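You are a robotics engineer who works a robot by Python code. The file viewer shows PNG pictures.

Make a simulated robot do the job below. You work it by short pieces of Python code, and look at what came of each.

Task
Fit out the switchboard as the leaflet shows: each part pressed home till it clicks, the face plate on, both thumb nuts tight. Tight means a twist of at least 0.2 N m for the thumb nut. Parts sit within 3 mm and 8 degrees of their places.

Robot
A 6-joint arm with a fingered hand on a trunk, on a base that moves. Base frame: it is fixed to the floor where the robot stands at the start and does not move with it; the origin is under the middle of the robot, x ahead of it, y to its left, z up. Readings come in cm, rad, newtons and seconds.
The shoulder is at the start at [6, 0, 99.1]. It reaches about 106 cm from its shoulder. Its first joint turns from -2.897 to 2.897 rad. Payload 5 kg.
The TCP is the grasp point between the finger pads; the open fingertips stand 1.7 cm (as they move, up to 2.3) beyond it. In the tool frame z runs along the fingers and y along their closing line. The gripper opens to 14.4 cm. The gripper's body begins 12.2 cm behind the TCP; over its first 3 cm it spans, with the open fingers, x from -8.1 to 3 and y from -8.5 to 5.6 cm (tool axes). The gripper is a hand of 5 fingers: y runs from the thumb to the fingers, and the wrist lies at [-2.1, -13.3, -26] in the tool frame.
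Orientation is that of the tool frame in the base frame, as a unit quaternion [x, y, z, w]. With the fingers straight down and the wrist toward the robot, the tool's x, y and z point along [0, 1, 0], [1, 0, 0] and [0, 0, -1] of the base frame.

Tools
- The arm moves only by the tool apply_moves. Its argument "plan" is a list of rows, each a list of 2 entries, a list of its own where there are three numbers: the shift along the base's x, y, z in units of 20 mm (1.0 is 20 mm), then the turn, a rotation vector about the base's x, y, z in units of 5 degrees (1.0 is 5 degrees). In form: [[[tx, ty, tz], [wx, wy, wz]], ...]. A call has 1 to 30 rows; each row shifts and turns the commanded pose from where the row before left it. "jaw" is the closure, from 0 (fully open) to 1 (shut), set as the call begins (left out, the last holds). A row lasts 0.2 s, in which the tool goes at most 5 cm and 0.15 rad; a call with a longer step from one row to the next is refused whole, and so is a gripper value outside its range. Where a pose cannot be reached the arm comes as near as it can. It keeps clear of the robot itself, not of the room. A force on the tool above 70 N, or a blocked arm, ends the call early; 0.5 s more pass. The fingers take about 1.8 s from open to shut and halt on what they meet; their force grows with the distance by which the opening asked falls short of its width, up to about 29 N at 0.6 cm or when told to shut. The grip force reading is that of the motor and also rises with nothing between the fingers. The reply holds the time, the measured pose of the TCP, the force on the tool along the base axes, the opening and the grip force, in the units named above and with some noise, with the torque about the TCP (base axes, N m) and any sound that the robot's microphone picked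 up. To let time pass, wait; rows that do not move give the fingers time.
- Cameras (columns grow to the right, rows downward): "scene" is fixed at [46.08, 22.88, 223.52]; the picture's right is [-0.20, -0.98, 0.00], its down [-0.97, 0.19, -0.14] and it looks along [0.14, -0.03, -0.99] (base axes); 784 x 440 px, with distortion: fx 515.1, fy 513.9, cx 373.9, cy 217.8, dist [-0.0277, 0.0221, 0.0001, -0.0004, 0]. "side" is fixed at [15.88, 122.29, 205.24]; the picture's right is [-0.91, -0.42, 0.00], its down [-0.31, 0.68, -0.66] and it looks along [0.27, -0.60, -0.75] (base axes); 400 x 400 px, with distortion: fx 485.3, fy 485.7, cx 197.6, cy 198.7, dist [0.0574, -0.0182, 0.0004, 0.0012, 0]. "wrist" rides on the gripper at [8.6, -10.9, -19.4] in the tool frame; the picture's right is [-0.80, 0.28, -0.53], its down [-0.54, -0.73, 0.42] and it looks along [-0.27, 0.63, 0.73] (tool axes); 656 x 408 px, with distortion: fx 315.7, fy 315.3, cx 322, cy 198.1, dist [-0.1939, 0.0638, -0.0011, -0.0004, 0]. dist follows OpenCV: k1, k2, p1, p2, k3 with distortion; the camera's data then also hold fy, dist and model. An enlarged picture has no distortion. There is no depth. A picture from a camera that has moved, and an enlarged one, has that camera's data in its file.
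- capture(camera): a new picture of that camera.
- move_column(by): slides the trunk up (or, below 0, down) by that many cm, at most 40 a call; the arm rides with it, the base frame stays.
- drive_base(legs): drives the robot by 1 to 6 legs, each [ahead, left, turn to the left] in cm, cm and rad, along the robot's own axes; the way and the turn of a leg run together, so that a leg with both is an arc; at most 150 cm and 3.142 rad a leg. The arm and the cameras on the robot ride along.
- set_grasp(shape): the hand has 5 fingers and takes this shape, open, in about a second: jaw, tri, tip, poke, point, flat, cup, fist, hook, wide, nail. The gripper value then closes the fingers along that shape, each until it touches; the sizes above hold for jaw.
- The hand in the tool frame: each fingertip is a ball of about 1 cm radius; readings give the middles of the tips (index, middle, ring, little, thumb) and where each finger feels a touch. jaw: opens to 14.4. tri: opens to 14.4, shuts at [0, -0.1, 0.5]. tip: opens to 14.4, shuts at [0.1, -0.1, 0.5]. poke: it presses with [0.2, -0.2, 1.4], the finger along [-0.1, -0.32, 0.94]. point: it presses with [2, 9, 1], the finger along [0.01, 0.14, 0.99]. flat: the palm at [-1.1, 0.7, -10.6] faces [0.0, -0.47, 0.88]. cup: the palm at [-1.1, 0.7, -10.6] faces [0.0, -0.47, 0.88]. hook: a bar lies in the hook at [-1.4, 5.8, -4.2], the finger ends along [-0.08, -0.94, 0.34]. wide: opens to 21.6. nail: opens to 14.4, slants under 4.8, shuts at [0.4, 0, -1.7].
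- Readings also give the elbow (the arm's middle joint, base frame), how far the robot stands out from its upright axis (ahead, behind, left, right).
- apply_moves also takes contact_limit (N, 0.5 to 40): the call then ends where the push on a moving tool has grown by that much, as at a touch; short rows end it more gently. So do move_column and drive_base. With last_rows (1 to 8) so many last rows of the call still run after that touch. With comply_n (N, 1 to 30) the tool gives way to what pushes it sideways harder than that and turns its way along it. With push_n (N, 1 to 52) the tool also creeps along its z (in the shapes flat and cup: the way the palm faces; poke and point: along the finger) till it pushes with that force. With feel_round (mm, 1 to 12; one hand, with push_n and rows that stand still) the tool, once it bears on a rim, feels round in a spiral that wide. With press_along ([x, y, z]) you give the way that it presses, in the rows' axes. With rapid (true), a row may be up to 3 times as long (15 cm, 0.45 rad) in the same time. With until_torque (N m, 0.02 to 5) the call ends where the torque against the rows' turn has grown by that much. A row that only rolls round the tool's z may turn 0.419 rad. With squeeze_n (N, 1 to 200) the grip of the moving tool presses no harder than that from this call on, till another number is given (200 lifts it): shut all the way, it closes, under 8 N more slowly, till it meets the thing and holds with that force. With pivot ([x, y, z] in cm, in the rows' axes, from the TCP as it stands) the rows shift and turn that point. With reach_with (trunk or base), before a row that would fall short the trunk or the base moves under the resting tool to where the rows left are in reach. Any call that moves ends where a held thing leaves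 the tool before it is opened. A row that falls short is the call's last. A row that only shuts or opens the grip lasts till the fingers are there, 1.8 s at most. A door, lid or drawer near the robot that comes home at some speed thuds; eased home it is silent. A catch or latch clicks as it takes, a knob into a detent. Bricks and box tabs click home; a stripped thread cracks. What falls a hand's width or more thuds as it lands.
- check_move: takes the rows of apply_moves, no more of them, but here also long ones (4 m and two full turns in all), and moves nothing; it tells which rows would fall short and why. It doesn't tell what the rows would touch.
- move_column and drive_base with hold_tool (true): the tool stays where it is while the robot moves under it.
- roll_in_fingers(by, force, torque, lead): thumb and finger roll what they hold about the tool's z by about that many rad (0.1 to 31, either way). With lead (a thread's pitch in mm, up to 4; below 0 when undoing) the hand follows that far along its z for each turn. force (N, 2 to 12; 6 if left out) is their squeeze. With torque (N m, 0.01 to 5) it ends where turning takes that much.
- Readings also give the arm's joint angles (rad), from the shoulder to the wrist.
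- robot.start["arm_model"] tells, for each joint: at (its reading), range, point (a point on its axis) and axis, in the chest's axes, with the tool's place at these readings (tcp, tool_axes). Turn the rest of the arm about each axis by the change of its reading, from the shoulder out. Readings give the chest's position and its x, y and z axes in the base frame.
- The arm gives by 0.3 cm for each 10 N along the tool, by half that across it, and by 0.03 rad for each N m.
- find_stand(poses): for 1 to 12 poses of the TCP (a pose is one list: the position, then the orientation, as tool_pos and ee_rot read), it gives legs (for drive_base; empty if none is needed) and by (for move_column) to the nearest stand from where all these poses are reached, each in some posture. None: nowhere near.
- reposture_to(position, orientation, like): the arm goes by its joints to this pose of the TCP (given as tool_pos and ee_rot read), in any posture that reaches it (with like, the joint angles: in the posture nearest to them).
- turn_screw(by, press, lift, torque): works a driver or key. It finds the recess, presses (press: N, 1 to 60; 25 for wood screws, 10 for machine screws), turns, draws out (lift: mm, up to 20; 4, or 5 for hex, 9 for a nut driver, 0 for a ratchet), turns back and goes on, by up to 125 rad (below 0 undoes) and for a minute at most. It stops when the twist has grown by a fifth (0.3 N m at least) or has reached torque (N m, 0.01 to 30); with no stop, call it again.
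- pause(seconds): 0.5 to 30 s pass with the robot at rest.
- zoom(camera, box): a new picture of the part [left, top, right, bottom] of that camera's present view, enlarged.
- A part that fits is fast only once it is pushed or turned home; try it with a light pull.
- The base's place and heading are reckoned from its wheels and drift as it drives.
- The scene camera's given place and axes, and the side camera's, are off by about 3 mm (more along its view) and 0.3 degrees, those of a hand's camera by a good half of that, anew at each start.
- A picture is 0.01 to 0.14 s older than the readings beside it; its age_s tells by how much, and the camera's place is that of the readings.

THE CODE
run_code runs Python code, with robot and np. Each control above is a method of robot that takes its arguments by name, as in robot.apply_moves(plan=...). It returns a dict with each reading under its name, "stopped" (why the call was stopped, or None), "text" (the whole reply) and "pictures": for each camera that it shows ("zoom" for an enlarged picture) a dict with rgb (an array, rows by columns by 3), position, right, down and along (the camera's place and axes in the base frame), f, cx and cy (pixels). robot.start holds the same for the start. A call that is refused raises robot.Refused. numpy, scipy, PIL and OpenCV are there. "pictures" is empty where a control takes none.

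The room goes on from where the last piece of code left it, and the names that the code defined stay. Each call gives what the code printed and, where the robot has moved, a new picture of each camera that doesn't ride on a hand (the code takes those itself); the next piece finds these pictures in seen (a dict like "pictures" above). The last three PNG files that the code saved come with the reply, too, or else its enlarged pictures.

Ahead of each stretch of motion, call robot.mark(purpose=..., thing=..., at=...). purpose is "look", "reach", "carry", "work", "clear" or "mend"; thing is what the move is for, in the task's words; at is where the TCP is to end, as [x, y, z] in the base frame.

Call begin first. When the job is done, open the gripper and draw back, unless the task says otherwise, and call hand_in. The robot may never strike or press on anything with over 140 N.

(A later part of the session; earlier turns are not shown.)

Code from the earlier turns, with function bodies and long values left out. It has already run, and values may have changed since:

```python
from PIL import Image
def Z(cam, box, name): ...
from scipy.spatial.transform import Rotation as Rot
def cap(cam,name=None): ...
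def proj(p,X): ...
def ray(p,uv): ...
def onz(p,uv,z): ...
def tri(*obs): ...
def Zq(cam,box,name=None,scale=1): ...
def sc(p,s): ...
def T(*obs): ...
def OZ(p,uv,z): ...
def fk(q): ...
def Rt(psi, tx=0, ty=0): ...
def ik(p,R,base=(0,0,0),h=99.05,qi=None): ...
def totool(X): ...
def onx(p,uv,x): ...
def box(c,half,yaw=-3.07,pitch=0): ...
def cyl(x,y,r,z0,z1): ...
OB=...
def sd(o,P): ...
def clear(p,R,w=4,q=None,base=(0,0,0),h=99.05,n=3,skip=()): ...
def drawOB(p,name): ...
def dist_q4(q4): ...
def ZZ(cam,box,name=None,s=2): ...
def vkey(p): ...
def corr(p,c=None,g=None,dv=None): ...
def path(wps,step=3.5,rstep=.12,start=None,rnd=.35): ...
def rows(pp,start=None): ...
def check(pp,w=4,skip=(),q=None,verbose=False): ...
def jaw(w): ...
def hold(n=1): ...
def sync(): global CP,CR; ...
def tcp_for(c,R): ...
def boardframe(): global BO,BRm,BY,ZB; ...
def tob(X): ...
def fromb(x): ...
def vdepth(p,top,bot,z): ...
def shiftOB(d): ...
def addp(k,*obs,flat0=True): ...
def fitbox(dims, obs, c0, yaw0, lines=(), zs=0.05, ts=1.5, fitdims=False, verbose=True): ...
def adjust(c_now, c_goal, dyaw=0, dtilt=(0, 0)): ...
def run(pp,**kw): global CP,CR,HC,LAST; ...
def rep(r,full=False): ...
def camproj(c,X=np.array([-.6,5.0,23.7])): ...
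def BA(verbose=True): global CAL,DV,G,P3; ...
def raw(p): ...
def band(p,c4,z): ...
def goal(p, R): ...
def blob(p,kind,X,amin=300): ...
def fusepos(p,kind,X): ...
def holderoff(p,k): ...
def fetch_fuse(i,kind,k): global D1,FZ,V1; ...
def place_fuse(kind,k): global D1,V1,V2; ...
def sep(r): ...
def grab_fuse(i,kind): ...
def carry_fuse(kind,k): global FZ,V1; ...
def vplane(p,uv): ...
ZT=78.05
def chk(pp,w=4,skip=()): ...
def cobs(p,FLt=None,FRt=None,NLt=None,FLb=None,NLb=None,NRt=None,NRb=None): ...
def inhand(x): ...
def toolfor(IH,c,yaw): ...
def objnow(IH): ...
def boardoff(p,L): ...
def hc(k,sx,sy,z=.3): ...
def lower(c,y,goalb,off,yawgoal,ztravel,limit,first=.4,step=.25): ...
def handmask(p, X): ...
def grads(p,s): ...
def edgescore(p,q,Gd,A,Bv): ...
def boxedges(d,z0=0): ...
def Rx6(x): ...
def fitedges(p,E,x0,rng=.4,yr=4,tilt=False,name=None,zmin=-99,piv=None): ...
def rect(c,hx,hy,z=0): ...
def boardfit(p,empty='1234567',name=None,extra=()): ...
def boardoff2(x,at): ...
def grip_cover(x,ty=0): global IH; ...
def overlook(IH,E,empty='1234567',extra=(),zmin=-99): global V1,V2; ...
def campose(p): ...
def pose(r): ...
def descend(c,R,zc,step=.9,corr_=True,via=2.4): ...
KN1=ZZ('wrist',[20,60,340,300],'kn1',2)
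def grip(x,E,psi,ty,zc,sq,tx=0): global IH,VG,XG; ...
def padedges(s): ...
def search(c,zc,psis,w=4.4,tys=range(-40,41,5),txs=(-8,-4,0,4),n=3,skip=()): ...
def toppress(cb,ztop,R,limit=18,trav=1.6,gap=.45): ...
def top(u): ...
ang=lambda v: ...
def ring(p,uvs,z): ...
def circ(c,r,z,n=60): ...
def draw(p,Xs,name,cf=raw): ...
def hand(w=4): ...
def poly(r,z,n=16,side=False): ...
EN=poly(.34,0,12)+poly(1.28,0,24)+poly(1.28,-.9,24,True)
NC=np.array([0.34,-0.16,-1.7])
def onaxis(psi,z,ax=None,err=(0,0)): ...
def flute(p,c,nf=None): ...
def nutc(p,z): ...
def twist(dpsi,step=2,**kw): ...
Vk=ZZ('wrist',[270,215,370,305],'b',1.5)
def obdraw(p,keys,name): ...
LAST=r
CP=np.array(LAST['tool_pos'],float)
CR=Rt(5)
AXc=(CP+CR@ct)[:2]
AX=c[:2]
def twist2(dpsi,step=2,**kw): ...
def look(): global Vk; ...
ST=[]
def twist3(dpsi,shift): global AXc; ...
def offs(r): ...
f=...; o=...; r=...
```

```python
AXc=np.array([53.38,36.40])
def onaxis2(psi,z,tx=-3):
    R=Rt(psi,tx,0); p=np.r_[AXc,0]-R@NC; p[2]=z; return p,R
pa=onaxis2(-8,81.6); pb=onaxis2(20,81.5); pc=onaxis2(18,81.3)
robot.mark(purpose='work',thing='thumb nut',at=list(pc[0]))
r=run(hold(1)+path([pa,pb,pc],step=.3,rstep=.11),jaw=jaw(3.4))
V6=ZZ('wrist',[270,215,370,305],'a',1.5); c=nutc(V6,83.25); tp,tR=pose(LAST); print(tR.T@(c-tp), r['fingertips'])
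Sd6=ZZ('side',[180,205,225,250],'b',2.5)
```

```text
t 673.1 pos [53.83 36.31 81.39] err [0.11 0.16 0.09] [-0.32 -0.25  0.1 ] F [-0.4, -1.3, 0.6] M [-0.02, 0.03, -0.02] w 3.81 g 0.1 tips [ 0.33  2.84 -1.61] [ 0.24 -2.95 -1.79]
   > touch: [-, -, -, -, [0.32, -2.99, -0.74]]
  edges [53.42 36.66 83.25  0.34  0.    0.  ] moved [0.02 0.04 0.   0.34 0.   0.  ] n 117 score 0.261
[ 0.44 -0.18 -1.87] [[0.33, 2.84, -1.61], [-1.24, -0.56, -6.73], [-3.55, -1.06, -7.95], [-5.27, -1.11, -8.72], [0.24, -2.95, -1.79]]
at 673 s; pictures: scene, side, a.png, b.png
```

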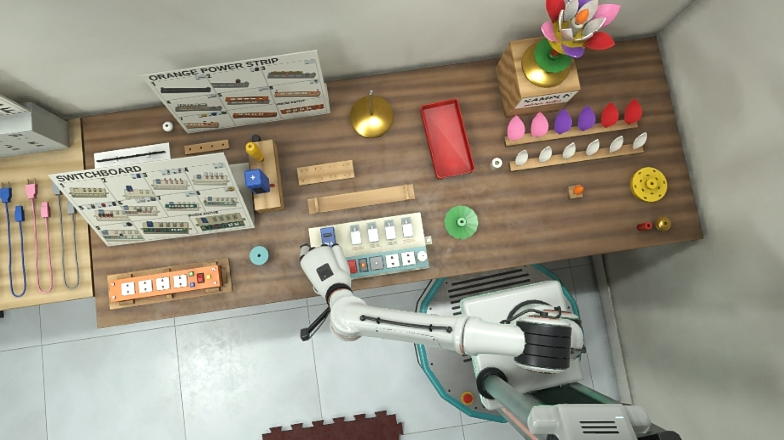

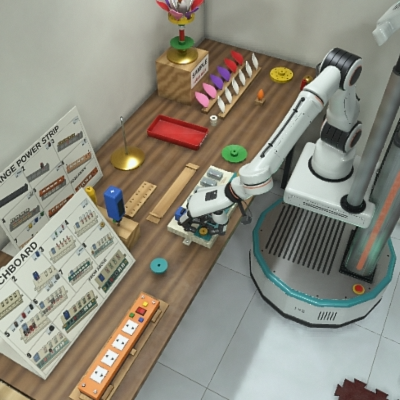

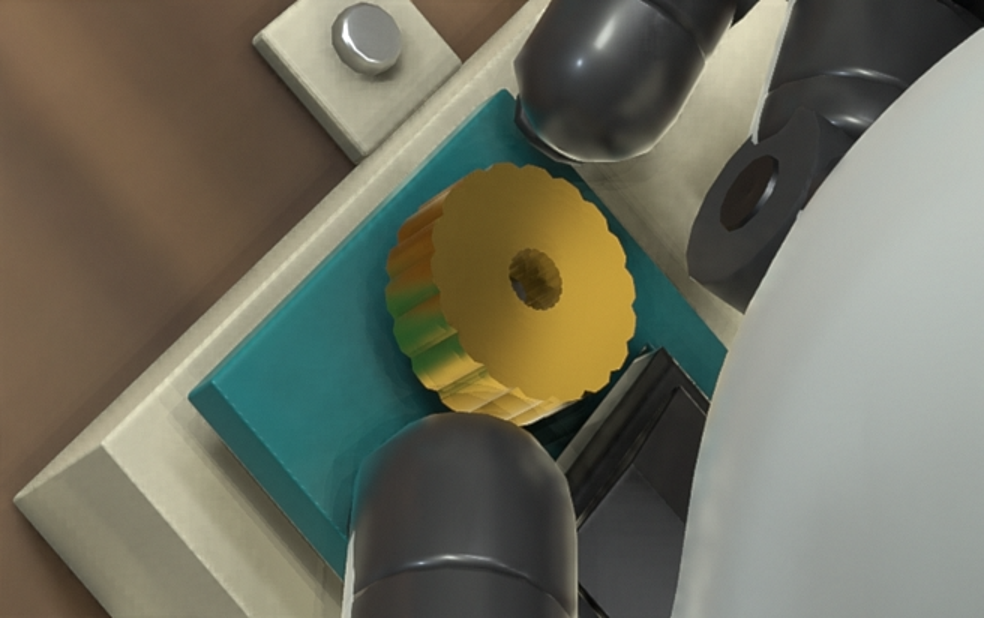

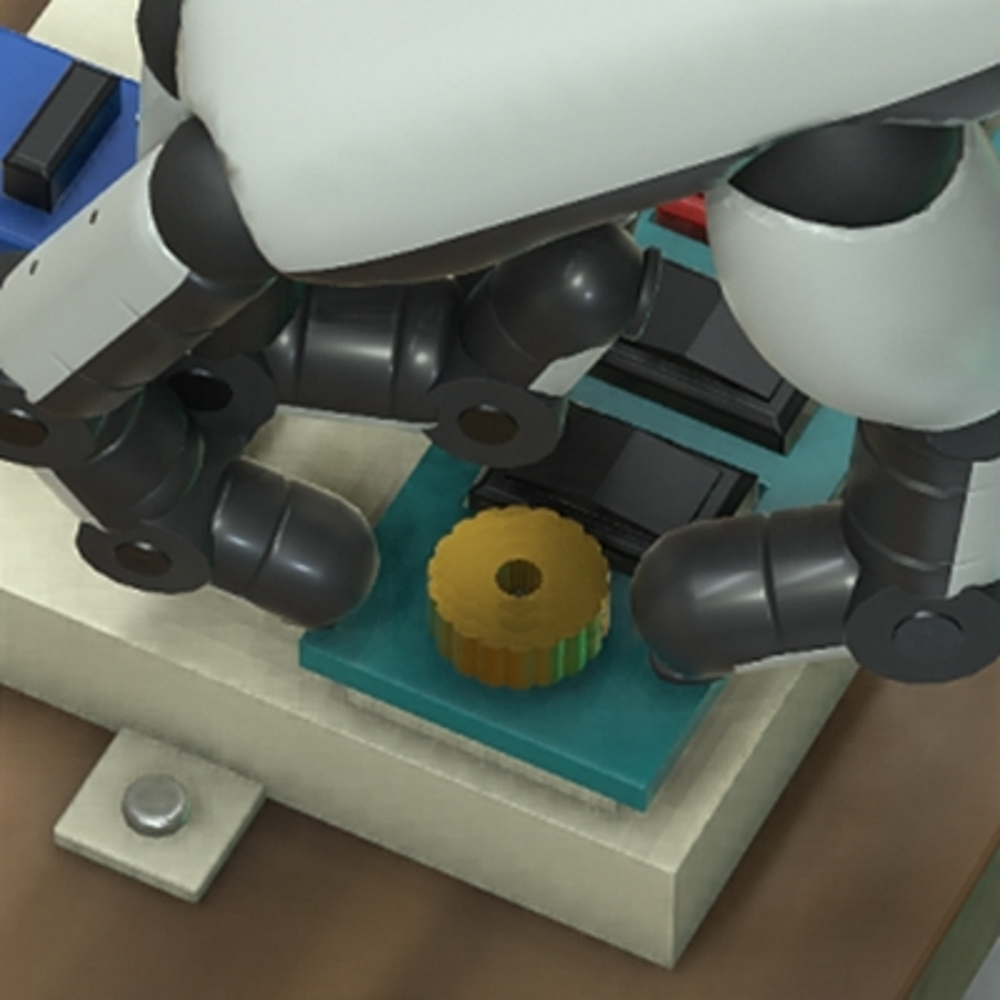

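```python
r=run(hold(3),jaw=1,squeeze_n=200); ST=[]; look(); print(offs(r))
for d in (-10,-6,-4,-4,-3.5,-3.5):
    r=twist3(d,0); look(); o,f=offs(r); print('off',o,f)
    if r['stopped'] or r['moment'][2]>=.27 or abs(f)>6 or abs(o)>.5: break
Image.fromarray(np.concatenate(ST,0).astype(np.uint8)).resize((1440,len(ST)*32*3),Image.LANCZOS).save('a.png')
```

```text
t 675.2 pos [53.85 36.27 81.33] err [0.12 0.11 0.03] [-0.34 -0.2  -0.04] F [0.5, 0.0, 0.0] M [0.04, -0.01, -0.04] w 1.77 g 29.1 tips [ 0.48  1.66 -1.6 ] [ 0.33 -2.15 -1.75]
   > mean force: [0.18, -0.05, 0.64]
   > touch: [[0.55, 1.11, -1.58], -, -, -, [0.24, -1.41, -1.81]]
  edges [53.45 36.67 83.25 -9.89  0.    0.  ] moved [ 0.05  0.05  0.   -9.89  0.    0.  ] n 93 score 0.202
   in tool [ 0.49 -0.14 -1.93]
  edges [53.45 36.67 83.25 -9.89  0.    0.  ] moved [ 0.05  0.05  0.   -9.89  0.    0.  ] n 93 score 0.202
(np.float64(-0.08915266684078921), np.float64(-0.15450849718747378))
t 676.5 pos [53.84 36.25 81.36] err [0.17 0.15 0.06] [-0.1  -0.29  0.37] F [0.0, -0.4, -0.6] M [0.04, -0.01, 0.13] w 1.73 g 28.7 tips [ 0.48  1.66 -1.6 ] [ 0.15 -2.17 -1.85]
   > touch: [[0.35, 1.09, -1.54], -, -, -, [0.2, -1.39, -1.85]]
  edges [ 53.56  36.61  83.25 -26.54   0.     0.  ] moved [  0.15  -0.01   0.   -26.54   0.     0.  ] n 89 score 0.212
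   in tool [ 0.4  -0.12 -1.9 ]
  edges [ 53.56  36.61  83.25 -26.54   0.     0.  ] moved [  0.15  -0.01   0.   -26.54   0.     0.  ] n 89 score 0.212
off -0.08193370259095617 -0.39610722749662813
t 677.4 pos [53.75 36.06 81.35] err [ 0.11 -0.01  0.05] [-0.1   0.12  0.34] F [0.1, -0.7, -0.5] M [0.02, 0.0, 0.19] w 1.73 g 28.5 tips [ 0.48  1.66 -1.6 ] [ 0.04 -2.17 -1.8 ]
   > touch: [[0.48, 1.12, -1.58], -, -, -, [0.38, -1.49, -1.81]]
  edges [53.49 36.51 83.25 -5.84  0.    0.  ] moved [ 0.08 -0.11  0.   -5.84  0.    0.  ] n 98 score 0.197
   in tool [ 0.46 -0.15 -1.91]
  edges [53.49 36.51 83.25 -5.84  0.    0.  ] moved [ 0.08 -0.11  0.   -5.84  0.    0.  ] n 98 score 0.197
off -0.2013141381085104 -0.703063528583617
t 678.0 pos [53.74 35.92 81.21] err [ 0.12 -0.13 -0.09] [ 0.04  0.1  -0.07] F [0.1, -9.1, 0.3] M [0.19, -0.04, 0.12] w 1.68 g 29.4 tips [ 0.48  1.66 -1.6 ] [ 0.1  -2.21 -1.9 ]
   > touch: [[0.61, 0.97, -1.57], -, -, -, [0.34, -1.47, -1.73]]
  edges [ 53.38  36.65  83.25 -10.5    0.     0.  ] moved [ -0.02   0.03   0.   -10.5    0.     0.  ] n 104 score 0.205
   in tool [ 0.72 -0.28 -2.06]
  edges [ 53.38  36.65  83.25 -10.5    0.     0.  ] moved [ -0.02   0.03   0.   -10.5    0.     0.  ] n 104 score 0.205
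off -0.42906466624430367 -9.09096657620352
at 678 s; pictures: scene, side, b.png, a.png
```

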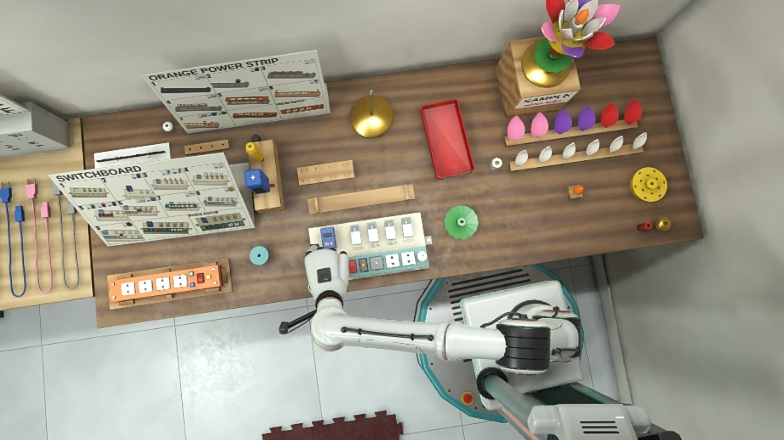

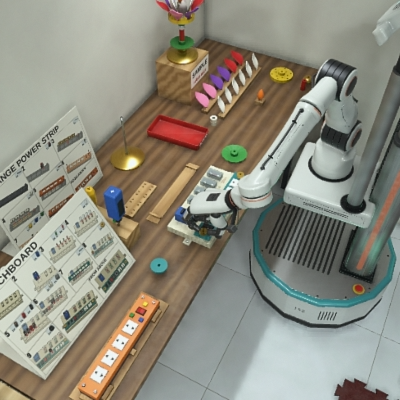

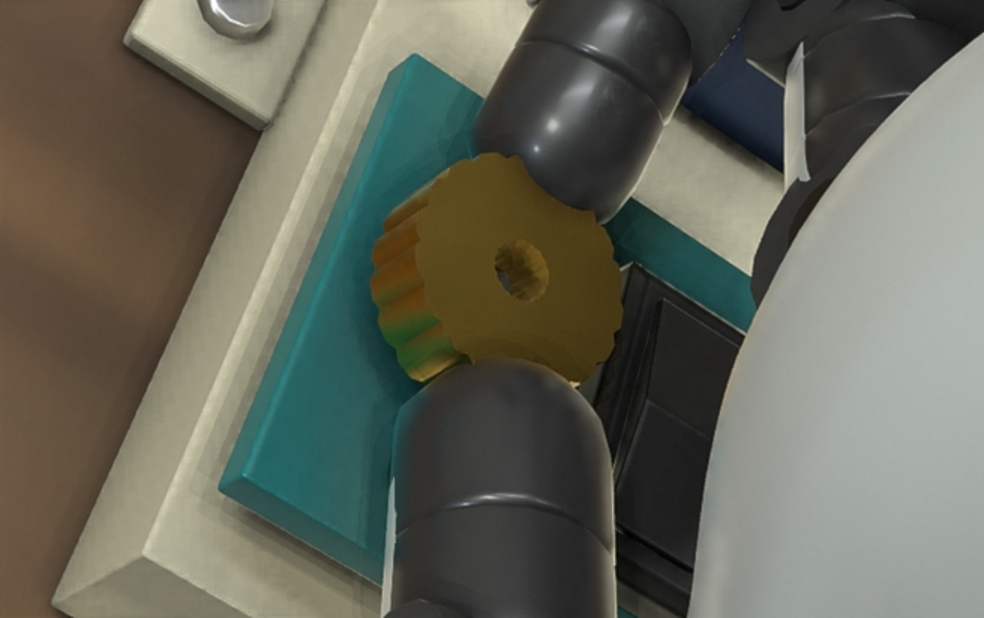

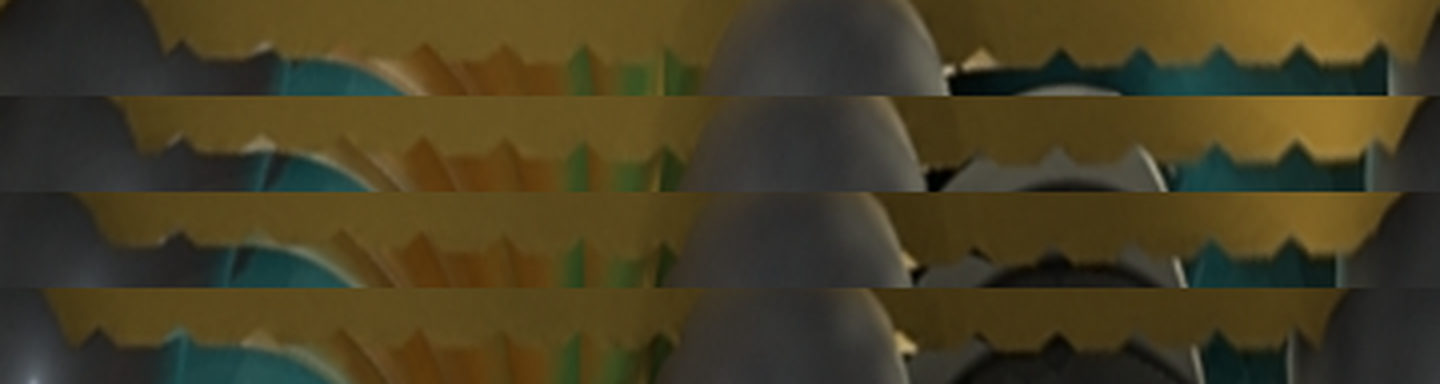

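```python
def meanM(n=3):
    global LAST
    M=[];Fs=[];ft=[]
    for i in range(n):
        r=robot.pause(seconds=.5); M.append(r['moment']); Fs.append(r.get('mean force',r['wrist_force'])); ft.append(r['fingertips']); LAST=r
    return np.mean(M,0),np.mean(Fs,0),np.mean(ft,0)
def state(n=2):
    M,F_,ft=meanM(n); look(); tp,tR=pose(LAST); c=fitedges(Vk,EN,[*AX,tp[2]+1.95,0,0,0],rng=.21,yr=0)[:3]; ct=tR.T@(c-tp)
    d=(ft[0,0]+ft[4,0])/2-ct[0]; f=F_@CR[:,0]; Tq=M[2]-np.cross((c-tp)/100,F_)[2]
    print('== T %.3f f %.1f d %.2f  idx %.2f th %.2f'%(Tq,f,d,ft[0,0]-ct[0],ft[4,0]-ct[0])); return Tq,f,d
r=twist3(-6,.12); Tq,f,d=state()
for k in range(3):
    if Tq>=.25 or abs(f)>14 or abs(d)>.6: break
    r=twist3(-4,float(np.clip((f-25*d)/17*.7,-.15,.15))); Tq,f,d=state()
Image.fromarray(np.concatenate(ST,0).astype(np.uint8)).resize((1440,len(ST)*32*3),Image.LANCZOS).save('a.png')
```

```text
t 678.9 pos [53.61 35.96 81.19] err [ 0.02 -0.19 -0.11] [0.03 0.22 0.16] F [-2.8, -13.5, 0.1] M [0.23, -0.15, 0.16] w 1.67 g 28.6 tips [ 0.71  1.7  -1.53] [ 0.02 -2.19 -1.87]
   > touch: [[0.83, 0.97, -1.55], -, -, -, [0.4, -1.53, -1.8]]
  edges [53.32 36.77 83.25 -6.86  0.    0.  ] moved [-0.09  0.15  0.   -6.86  0.    0.  ] n 103 score 0.203
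   in tool [ 0.78 -0.29 -2.08]
  edges [53.4  36.72 83.14 -1.55  0.    0.  ] moved [-0.01  0.1   0.   -1.55  0.    0.  ] n 101 score 0.194
== T 0.158 f -14.1 d -0.34  idx -0.03 th -0.66
at 680 s; pictures: scene, side, b.png, a.png
```

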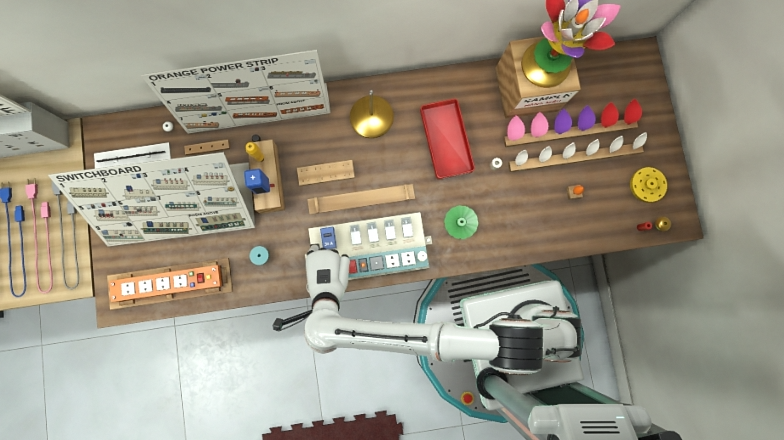

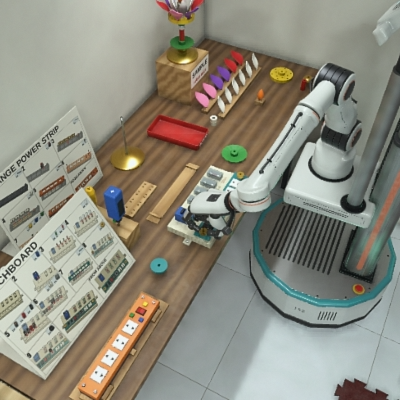

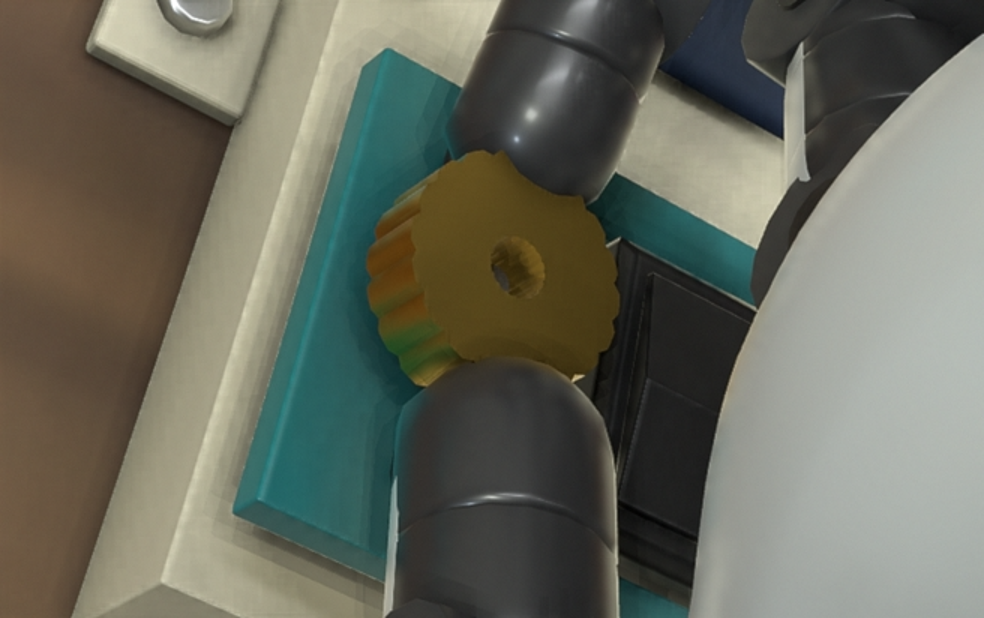

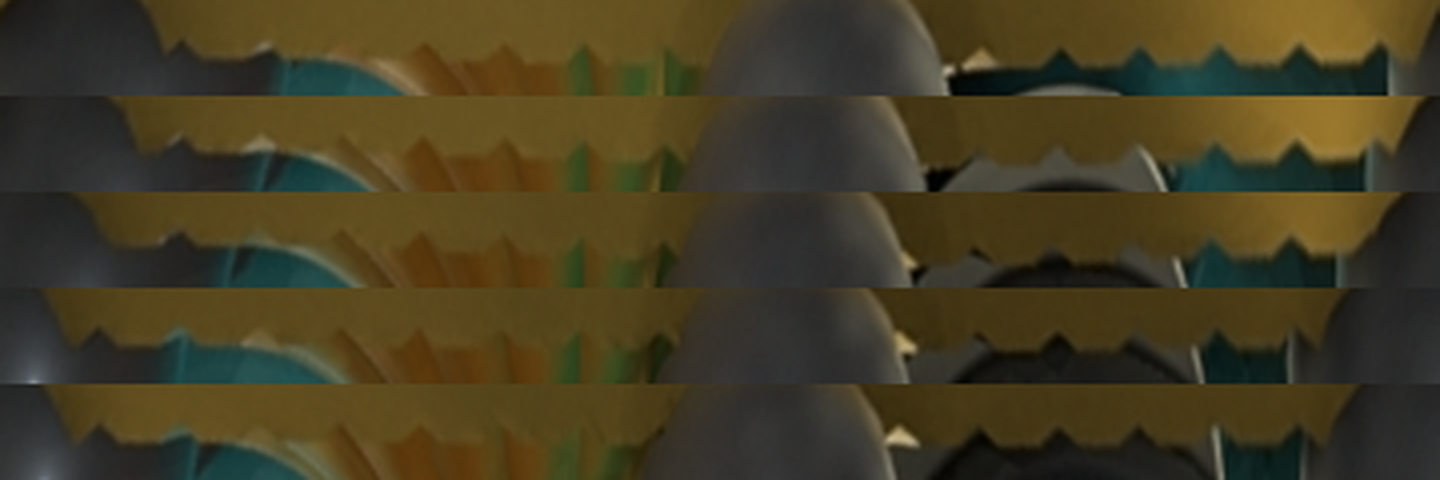

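```python
r=twist3(-6,-.2); Tq,f,d=state()
for k in range(2):
    if Tq>=.25 or abs(f)>15 or abs(d)>.6: break
    r=twist3(-4,float(np.clip((f-25*d)/17*.6,-.12,.12))); Tq,f,d=state()
Image.fromarray(np.concatenate(ST,0).astype(np.uint8)).resize((1440,len(ST)*32*3),Image.LANCZOS).save('a.png')
print(np.degrees(np.arctan2(CR[1,1],CR[0,1])))
```

```text
t 680.9 pos [53.64 35.94 81.26] err [ 0.13  0.01 -0.04] [0.22 0.04 0.14] F [-3.5, -6.1, 0.1] M [0.15, -0.11, 0.16] w 1.66 g 28.8 tips [ 0.82  1.7  -1.46] [ 0.63 -2.2  -1.74]
   > touch: [[0.85, 0.93, -1.63], -, -, -, [0.71, -1.55, -1.71]]
  edges [53.48 36.69 83.25  0.09  0.    0.  ] moved [0.07 0.07 0.   0.09 0.   0.  ] n 101 score 0.196
   in tool [ 0.69 -0.24 -2.  ]
  edges [53.5  36.67 83.21  0.35  0.    0.  ] moved [0.09 0.05 0.   0.35 0.   0.  ] n 102 score 0.194
== T 0.151 f -6.5 d 0.05  idx 0.14 th -0.05
t 682.7 pos [53.51 35.82 81.26] err [ 0.05  0.02 -0.04] [-0.19 -0.06  0.55] F [-2.4, -1.2, 0.1] M [0.05, -0.08, 0.25] w 1.69 g 29.1 tips [ 0.82  1.7  -1.46] [ 0.63 -2.2  -1.74]
   > touch: [[0.87, 1.04, -1.56], -, -, -, [0.8, -1.58, -1.78]]
  edges [53.39 36.61 83.25 -1.91  0.    0.  ] moved [-0.02 -0.01  0.   -1.91  0.    0.  ] n 106 score 0.198
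   in tool [ 0.72 -0.24 -2.  ]
  edges [53.41 36.59 83.22 -2.03  0.    0.  ] moved [-0.   -0.03  0.   -2.03  0.    0.  ] n 106 score 0.196
== T 0.209 f -1.9 d 0.02  idx 0.11 th -0.08
t 684.5 pos [53.48 35.93 81.39] err [0.07 0.21 0.09] [-0.01  0.03  0.59] F [-2.7, -0.8, 0.2] M [-0.01, -0.06, 0.27] w 1.69 g 29.2 tips [ 0.82  1.7  -1.46] [ 0.63 -2.2  -1.74]
   > touch: [[0.83, 1.15, -1.64], -, -, -, [0.75, -1.47, -1.91]]
  edges [53.47 36.64 83.25 -7.44  0.    0.  ] moved [ 0.07  0.02  0.   -7.44  0.    0.  ] n 97 score 0.201
   in tool [ 0.67 -0.16 -1.87]
  edges [53.43 36.7  83.34 -4.35  0.    0.  ] moved [ 0.02  0.08  0.   -4.35  0.    0.  ] n 101 score 0.206
== T 0.291 f -1.2 d 0.01  idx 0.11 th -0.08
-21.999999999999993
at 685 s; pictures: scene, side, b.png, a.png
```

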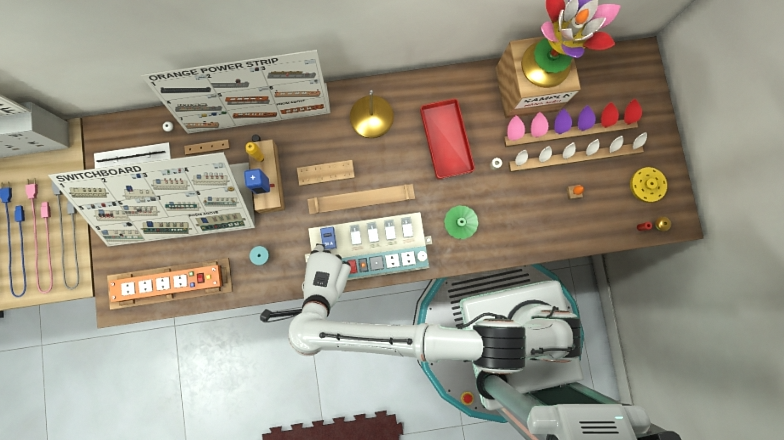

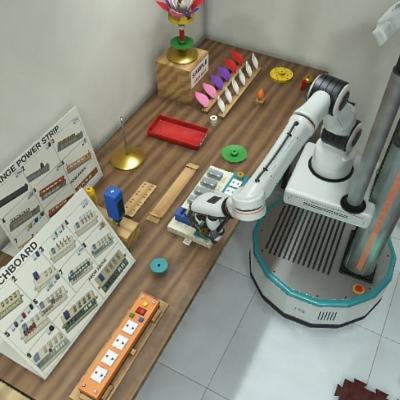

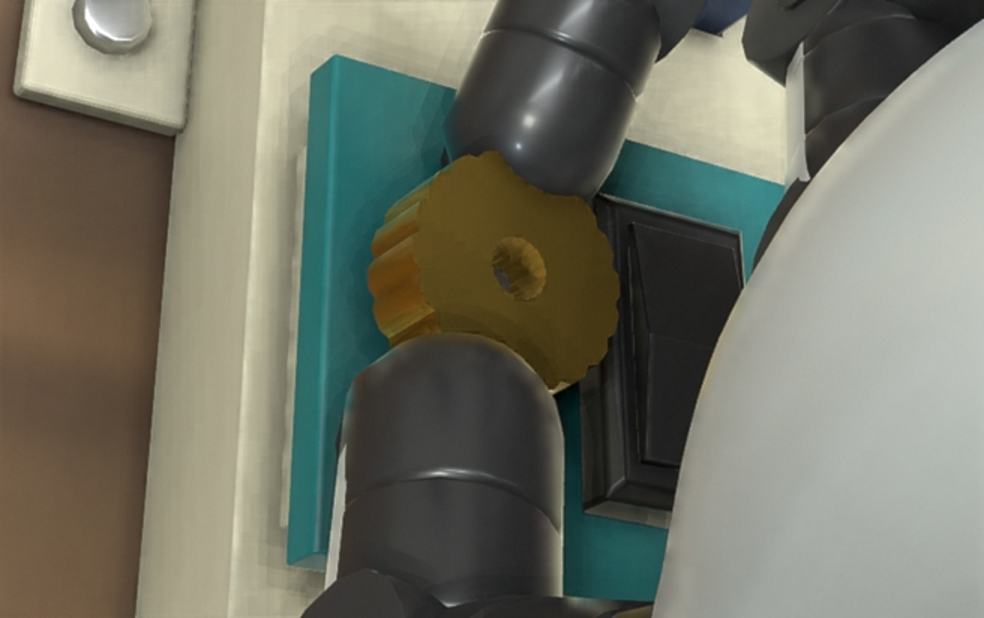

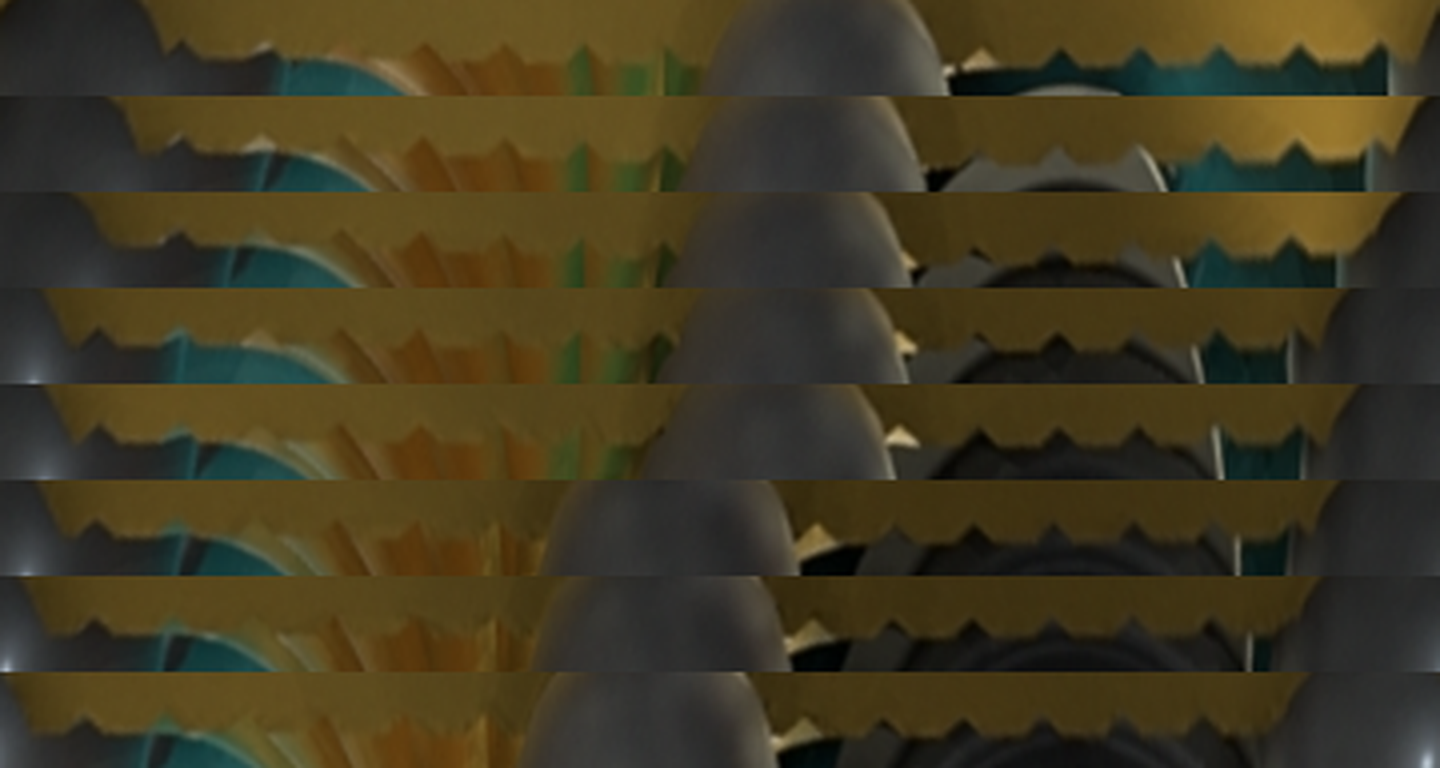

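```python
KS=ZZ('scene',[215,105,315,205],'a',2); KS2=ZZ('side',[60,140,150,230],'b',2.5)
for k in ['stand','yellow','blue','bluetrig','leaf2','leaf1','rod','rodfoot','teal']: print(k,OB[k])
Image.fromarray(KN1['rgb']).save('c.png')
```

```text
stand ('b', array([82.4 , 46.35, 81.38]), array([9.7, 3.6, 3.6]), array([[ 1.  ,  0.05,  0.  ],
       [-0.05,  1.  , -0.  ],
       [-0.  ,  0.  ,  1.  ]]))
yellow ('c', array([86.85, 46.4 , 91.13]), 1.7, 6.75)
blue ('b', array([78.1 , 46.4 , 93.88]), array([2.4, 2.4, 7. ]), array([[ 1.  ,  0.05,  0.  ],
       [-0.05,  1.  , -0.  ],
       [-0.  ,  0.  ,  1.  ]]))
bluetrig ('c', array([77.9 , 43.55, 88.88]), 1, 1.5)
leaf2 ('b', array([102.8 ,  46.75,  92.98]), array([ 0.3, 20.7, 15.5]), array([[ 0.98,  0.06,  0.17],
       [-0.05,  1.  , -0.01],
       [-0.17,  0.  ,  0.98]]))
leaf1 ('b', array([78.  , 72.75, 91.18]), array([ 0.3, 20.7, 15.2]), array([[ 0.86,  0.06,  0.5 ],
       [-0.05,  1.  , -0.03],
       [-0.5 ,  0.  ,  0.87]]))
rod ('c', array([94.8 , 13.65, 88.18]), 0.6, 10.200000000000003)
rodfoot ('c', array([94.8 , 13.65, 79.43]), 6.5, 1.4500000000000028)
teal ('c', array([61.2 , 52.05, 79.43]), 2.7, 1.4500000000000028)
at 685 s; pictures: a.png, b.png, c.png
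```

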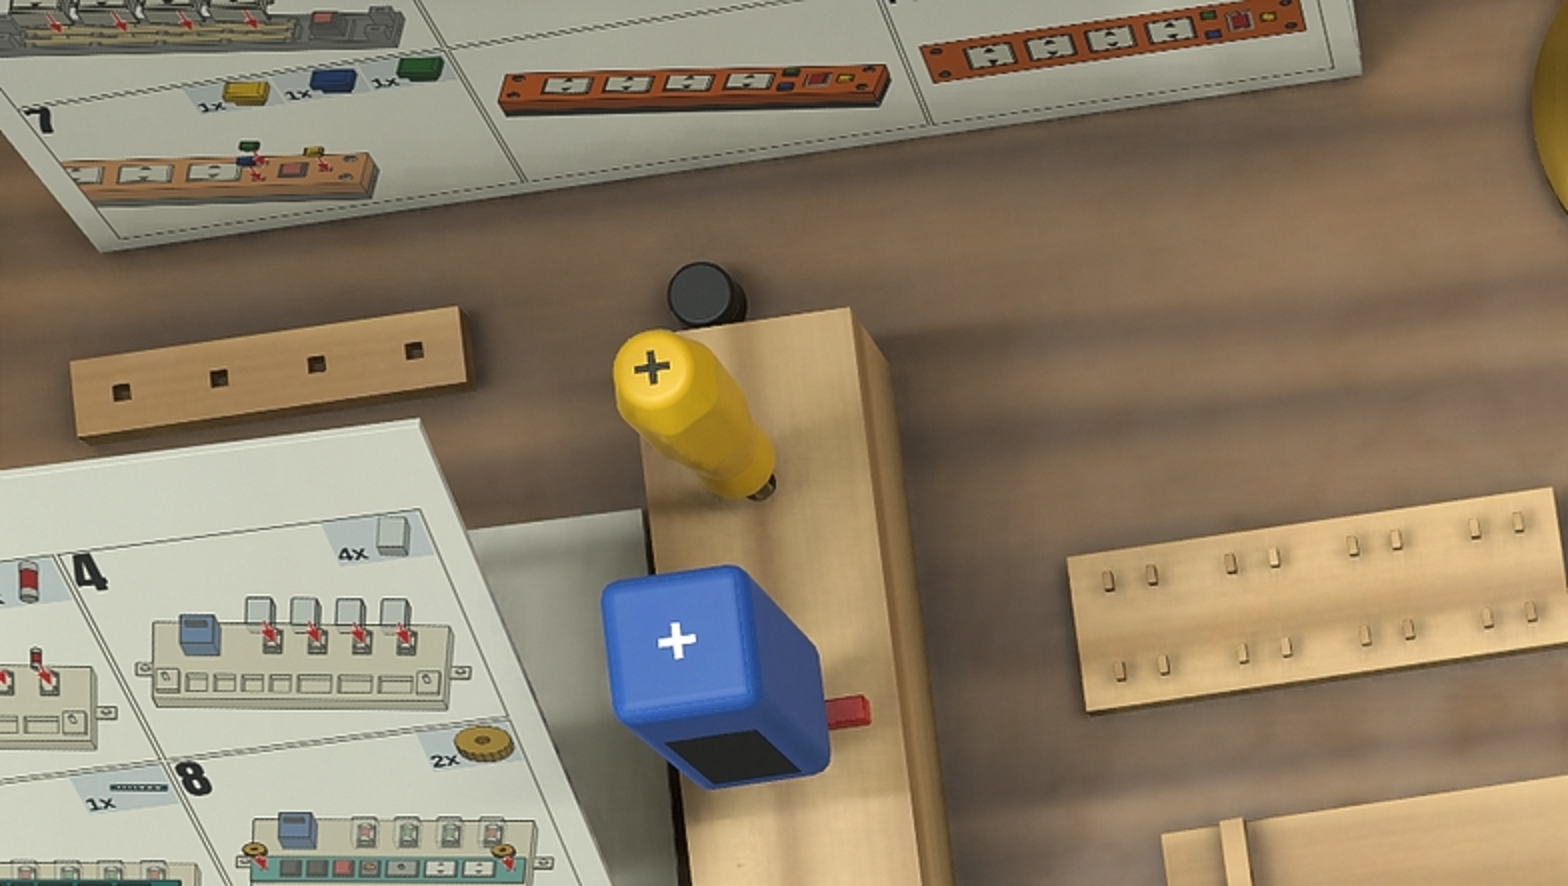

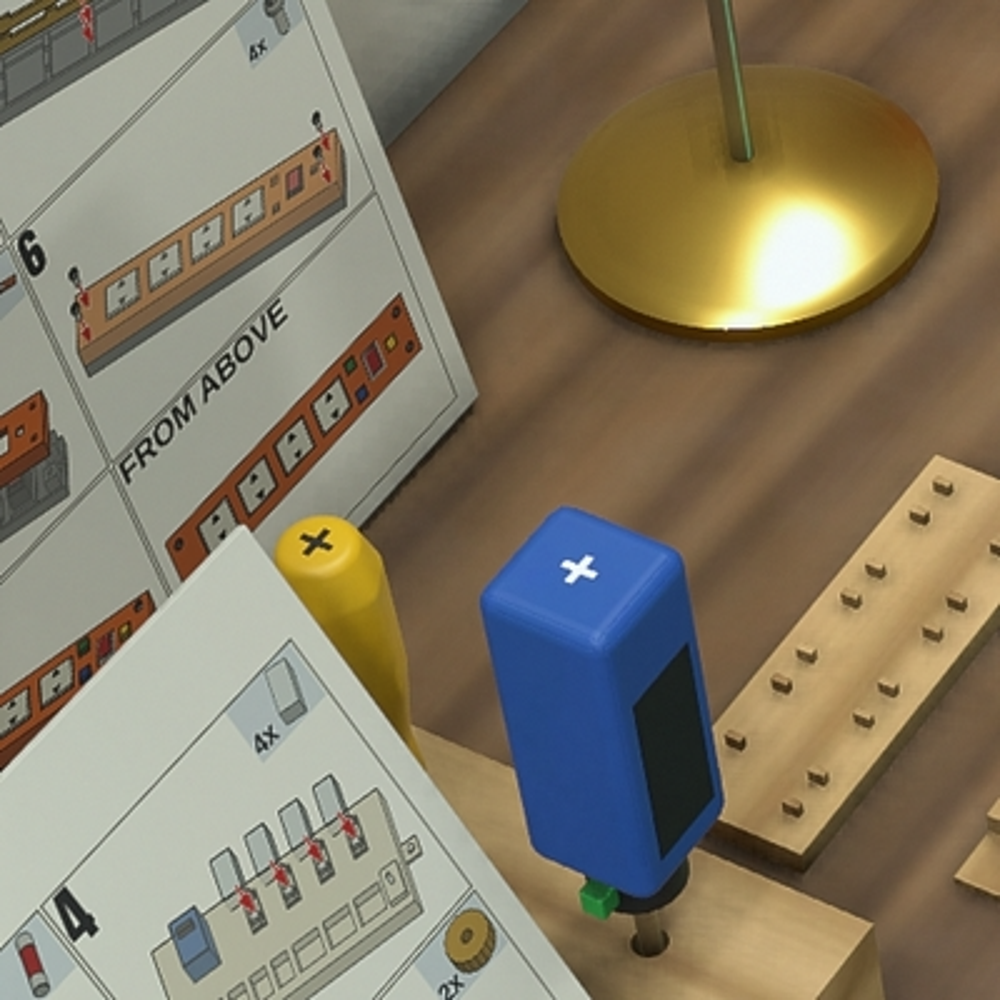

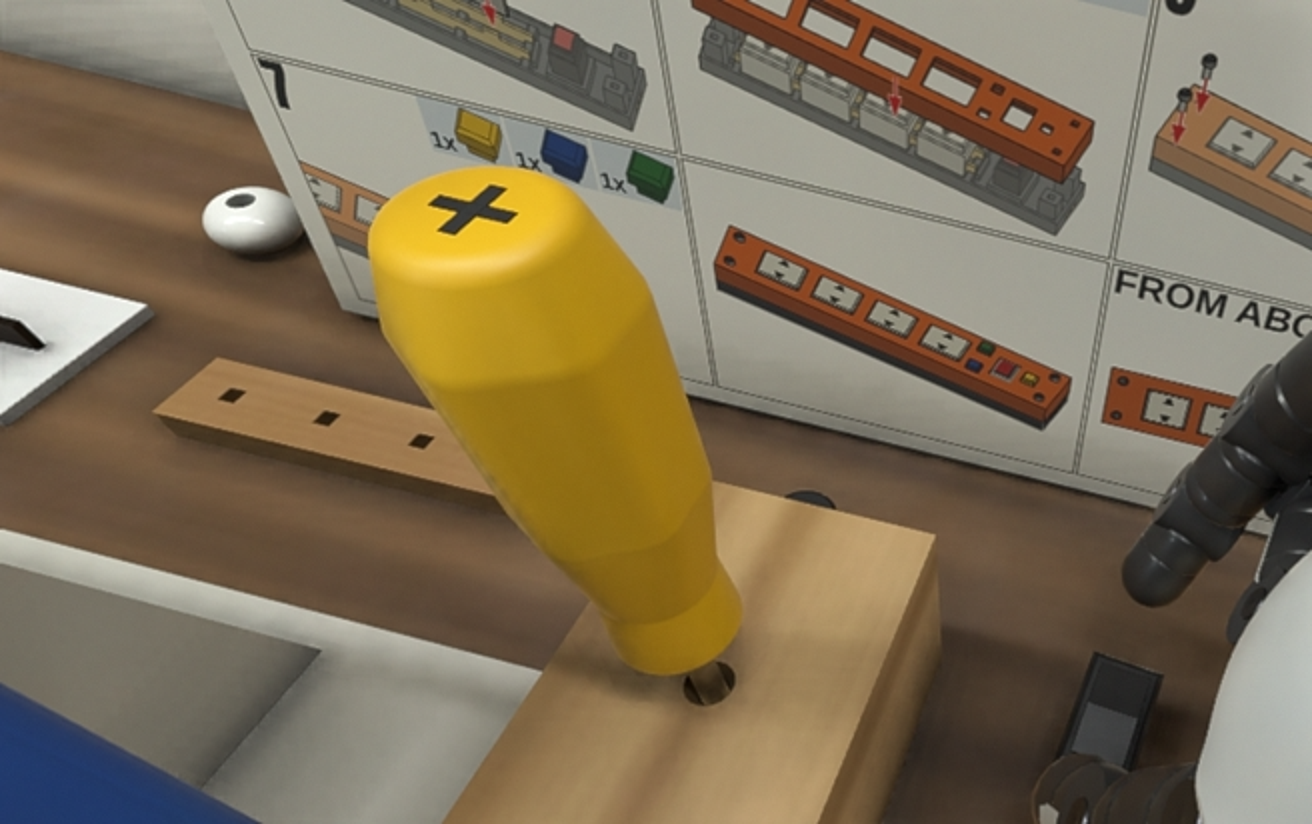

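```python
KZ=ZZ('scene',[243,127,267,149],'a',1.5)
LZ=ZZ('scene',[118,222,150,246],'b',1.5)
print('stand FR top',T((KS,(849,308)),(KN1,(935,534))),'FR bottom',OZ(KS,(889,364),ZT),OZ(KN1,(941,640),ZT))
print('yellow top',T((KS,(651,367)),(KS2,(316,541)),(KN1,(473,210))),'foot',T((KS,(762,488)),(KN1,(709,683))))
print('blue top',T((KS,(676,640)),(KS2,(579,569))))
print('leaflet foot R',T((KS,(1362,75)),(KS2,(477,399))),'L',T((KS,(101,251)),(KN1,(343,309))))
print('leaflet line',T((KS,(523,182)),(KN1,(716,385))),T((KS,(930,125)),(KN1,(1076,473))))
print('strip',[OZ(KS,u,ZT+.8) for u in[(70,362),(459,307),(468,382),(78,437)]])
print('leaf1 top corner',T((KS,(419,419)),(KS2,(243,525))))
print('leaf2 6/7 corner',T((KS2,(112,468)),(KN1,(1110,260))))
```

```text
stand FR top [91.47 42.46 85.55] FR bottom [91.82 42.51 78.05] [92.34 42.81 78.05]
yellow top [86.88 46.5  97.73] foot [86.1  45.86 86.47]
blue top [ 78.17  46.51 100.58]
leaflet foot R [98.36 25.38 78.21] L [100.59  67.25  78.65]
leaflet line [99.85 53.04 79.43] [99.1  39.65 79.42]
strip [array([97.04, 68.74, 78.85]), array([96.31, 55.91, 78.85]), array([93.75, 56.04, 78.85]), array([94.49, 68.86, 78.85])]
leaf1 top corner [ 84.51  51.51 104.41]
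leaf2 6/7 corner [100.48  39.73  88.01]
at 685 s; pictures: a.png, b.png
```

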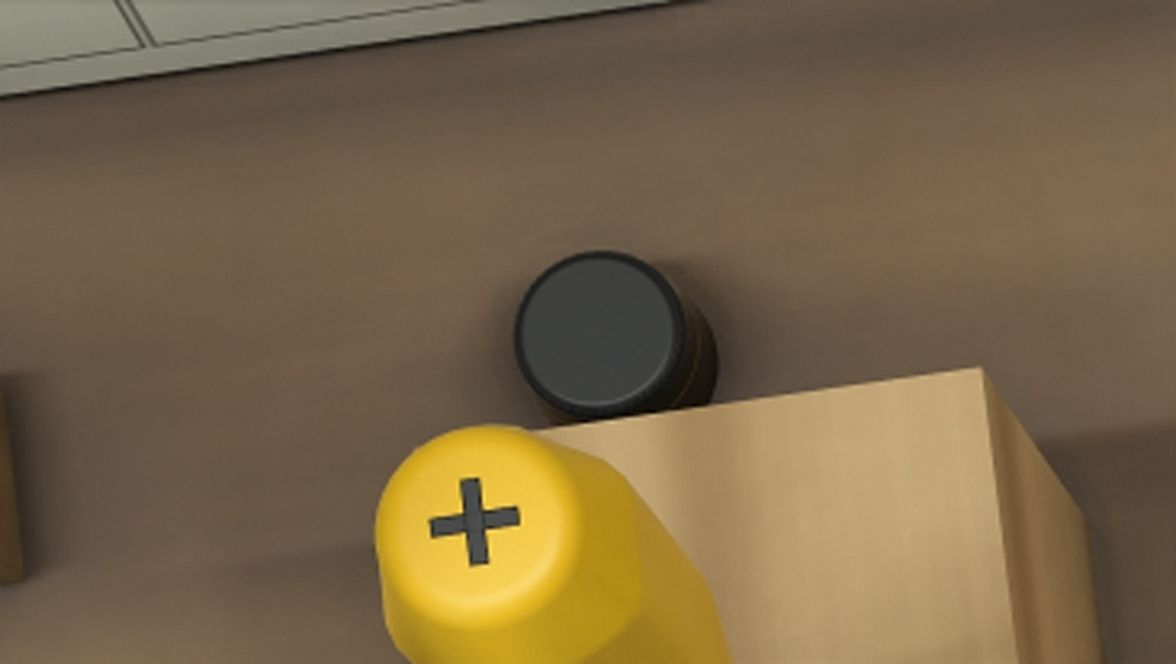

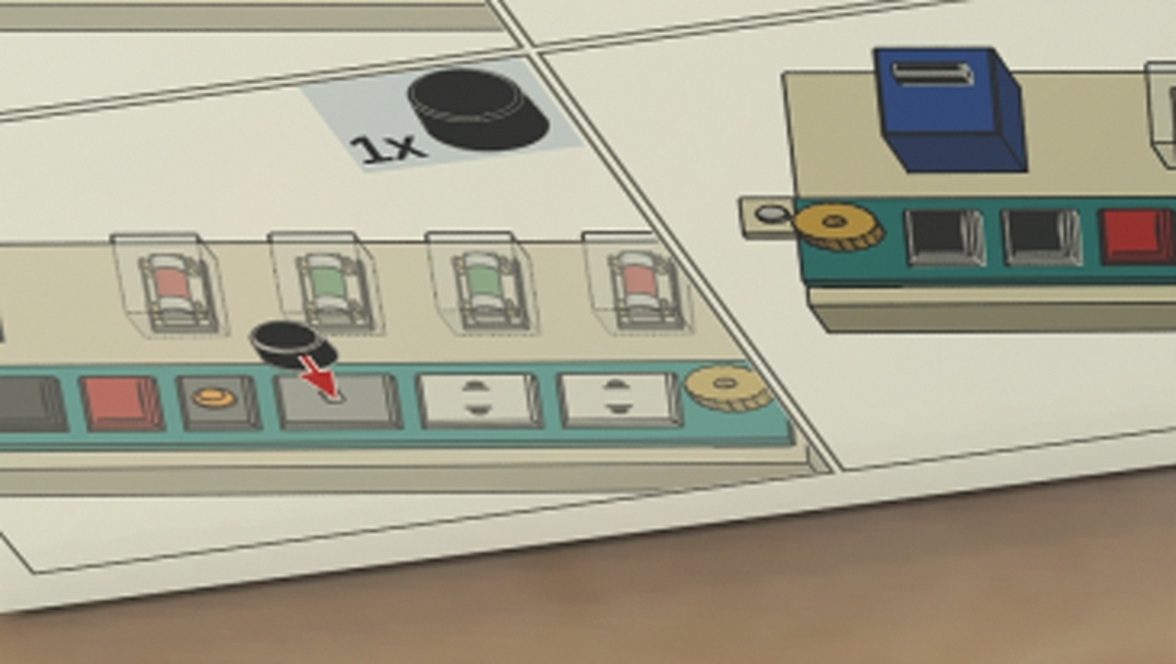

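```python
q=corr(KZ)
u=proj(q,np.array([[95,48,ZT],[95,48,ZT+1],[96,48,ZT],[95,49,ZT]])); print(u-u[0])
print(ring(KZ,[(514,335),(599,250),(685,335),(540,272),(660,274),(560,412)],ZT+1.5))
print(ring(KZ,[(719,365),(712,332),(697,307),(714,392),(552,420)],ZT))
from scipy.ndimage import gaussian_filter
im=KZ['rgb'][200:470,460:780].astype(float); im=np.clip((im/110)**.7*255,0,255).astype(np.uint8); Image.fromarray(im).resize((1280,1080),Image.LANCZOS).save('a.png')
print('standtop z from bottom corner',[ (z,OZ(KZ,(981,368),z)) for z in (84.5,85,85.5)],OZ(KZ,(1087,516),ZT))
```

```text
[[  0.     0.  ]
 [-18.09 -22.39]
 [-13.11 -73.7 ]
 [-76.46  15.13]]
(array([94.89, 47.93]), np.float64(1.1063786882005795))
(array([94.9 , 47.91]), np.float64(1.1802447494481798))
standtop z from bottom corner [(84.5, array([91.83, 42.5 , 84.5 ])), (85, array([91.67, 42.43, 85.  ])), (85.5, array([91.5 , 42.36, 85.5 ]))] [91.76 42.45 78.05]
at 685 s; pictures: a.png
```

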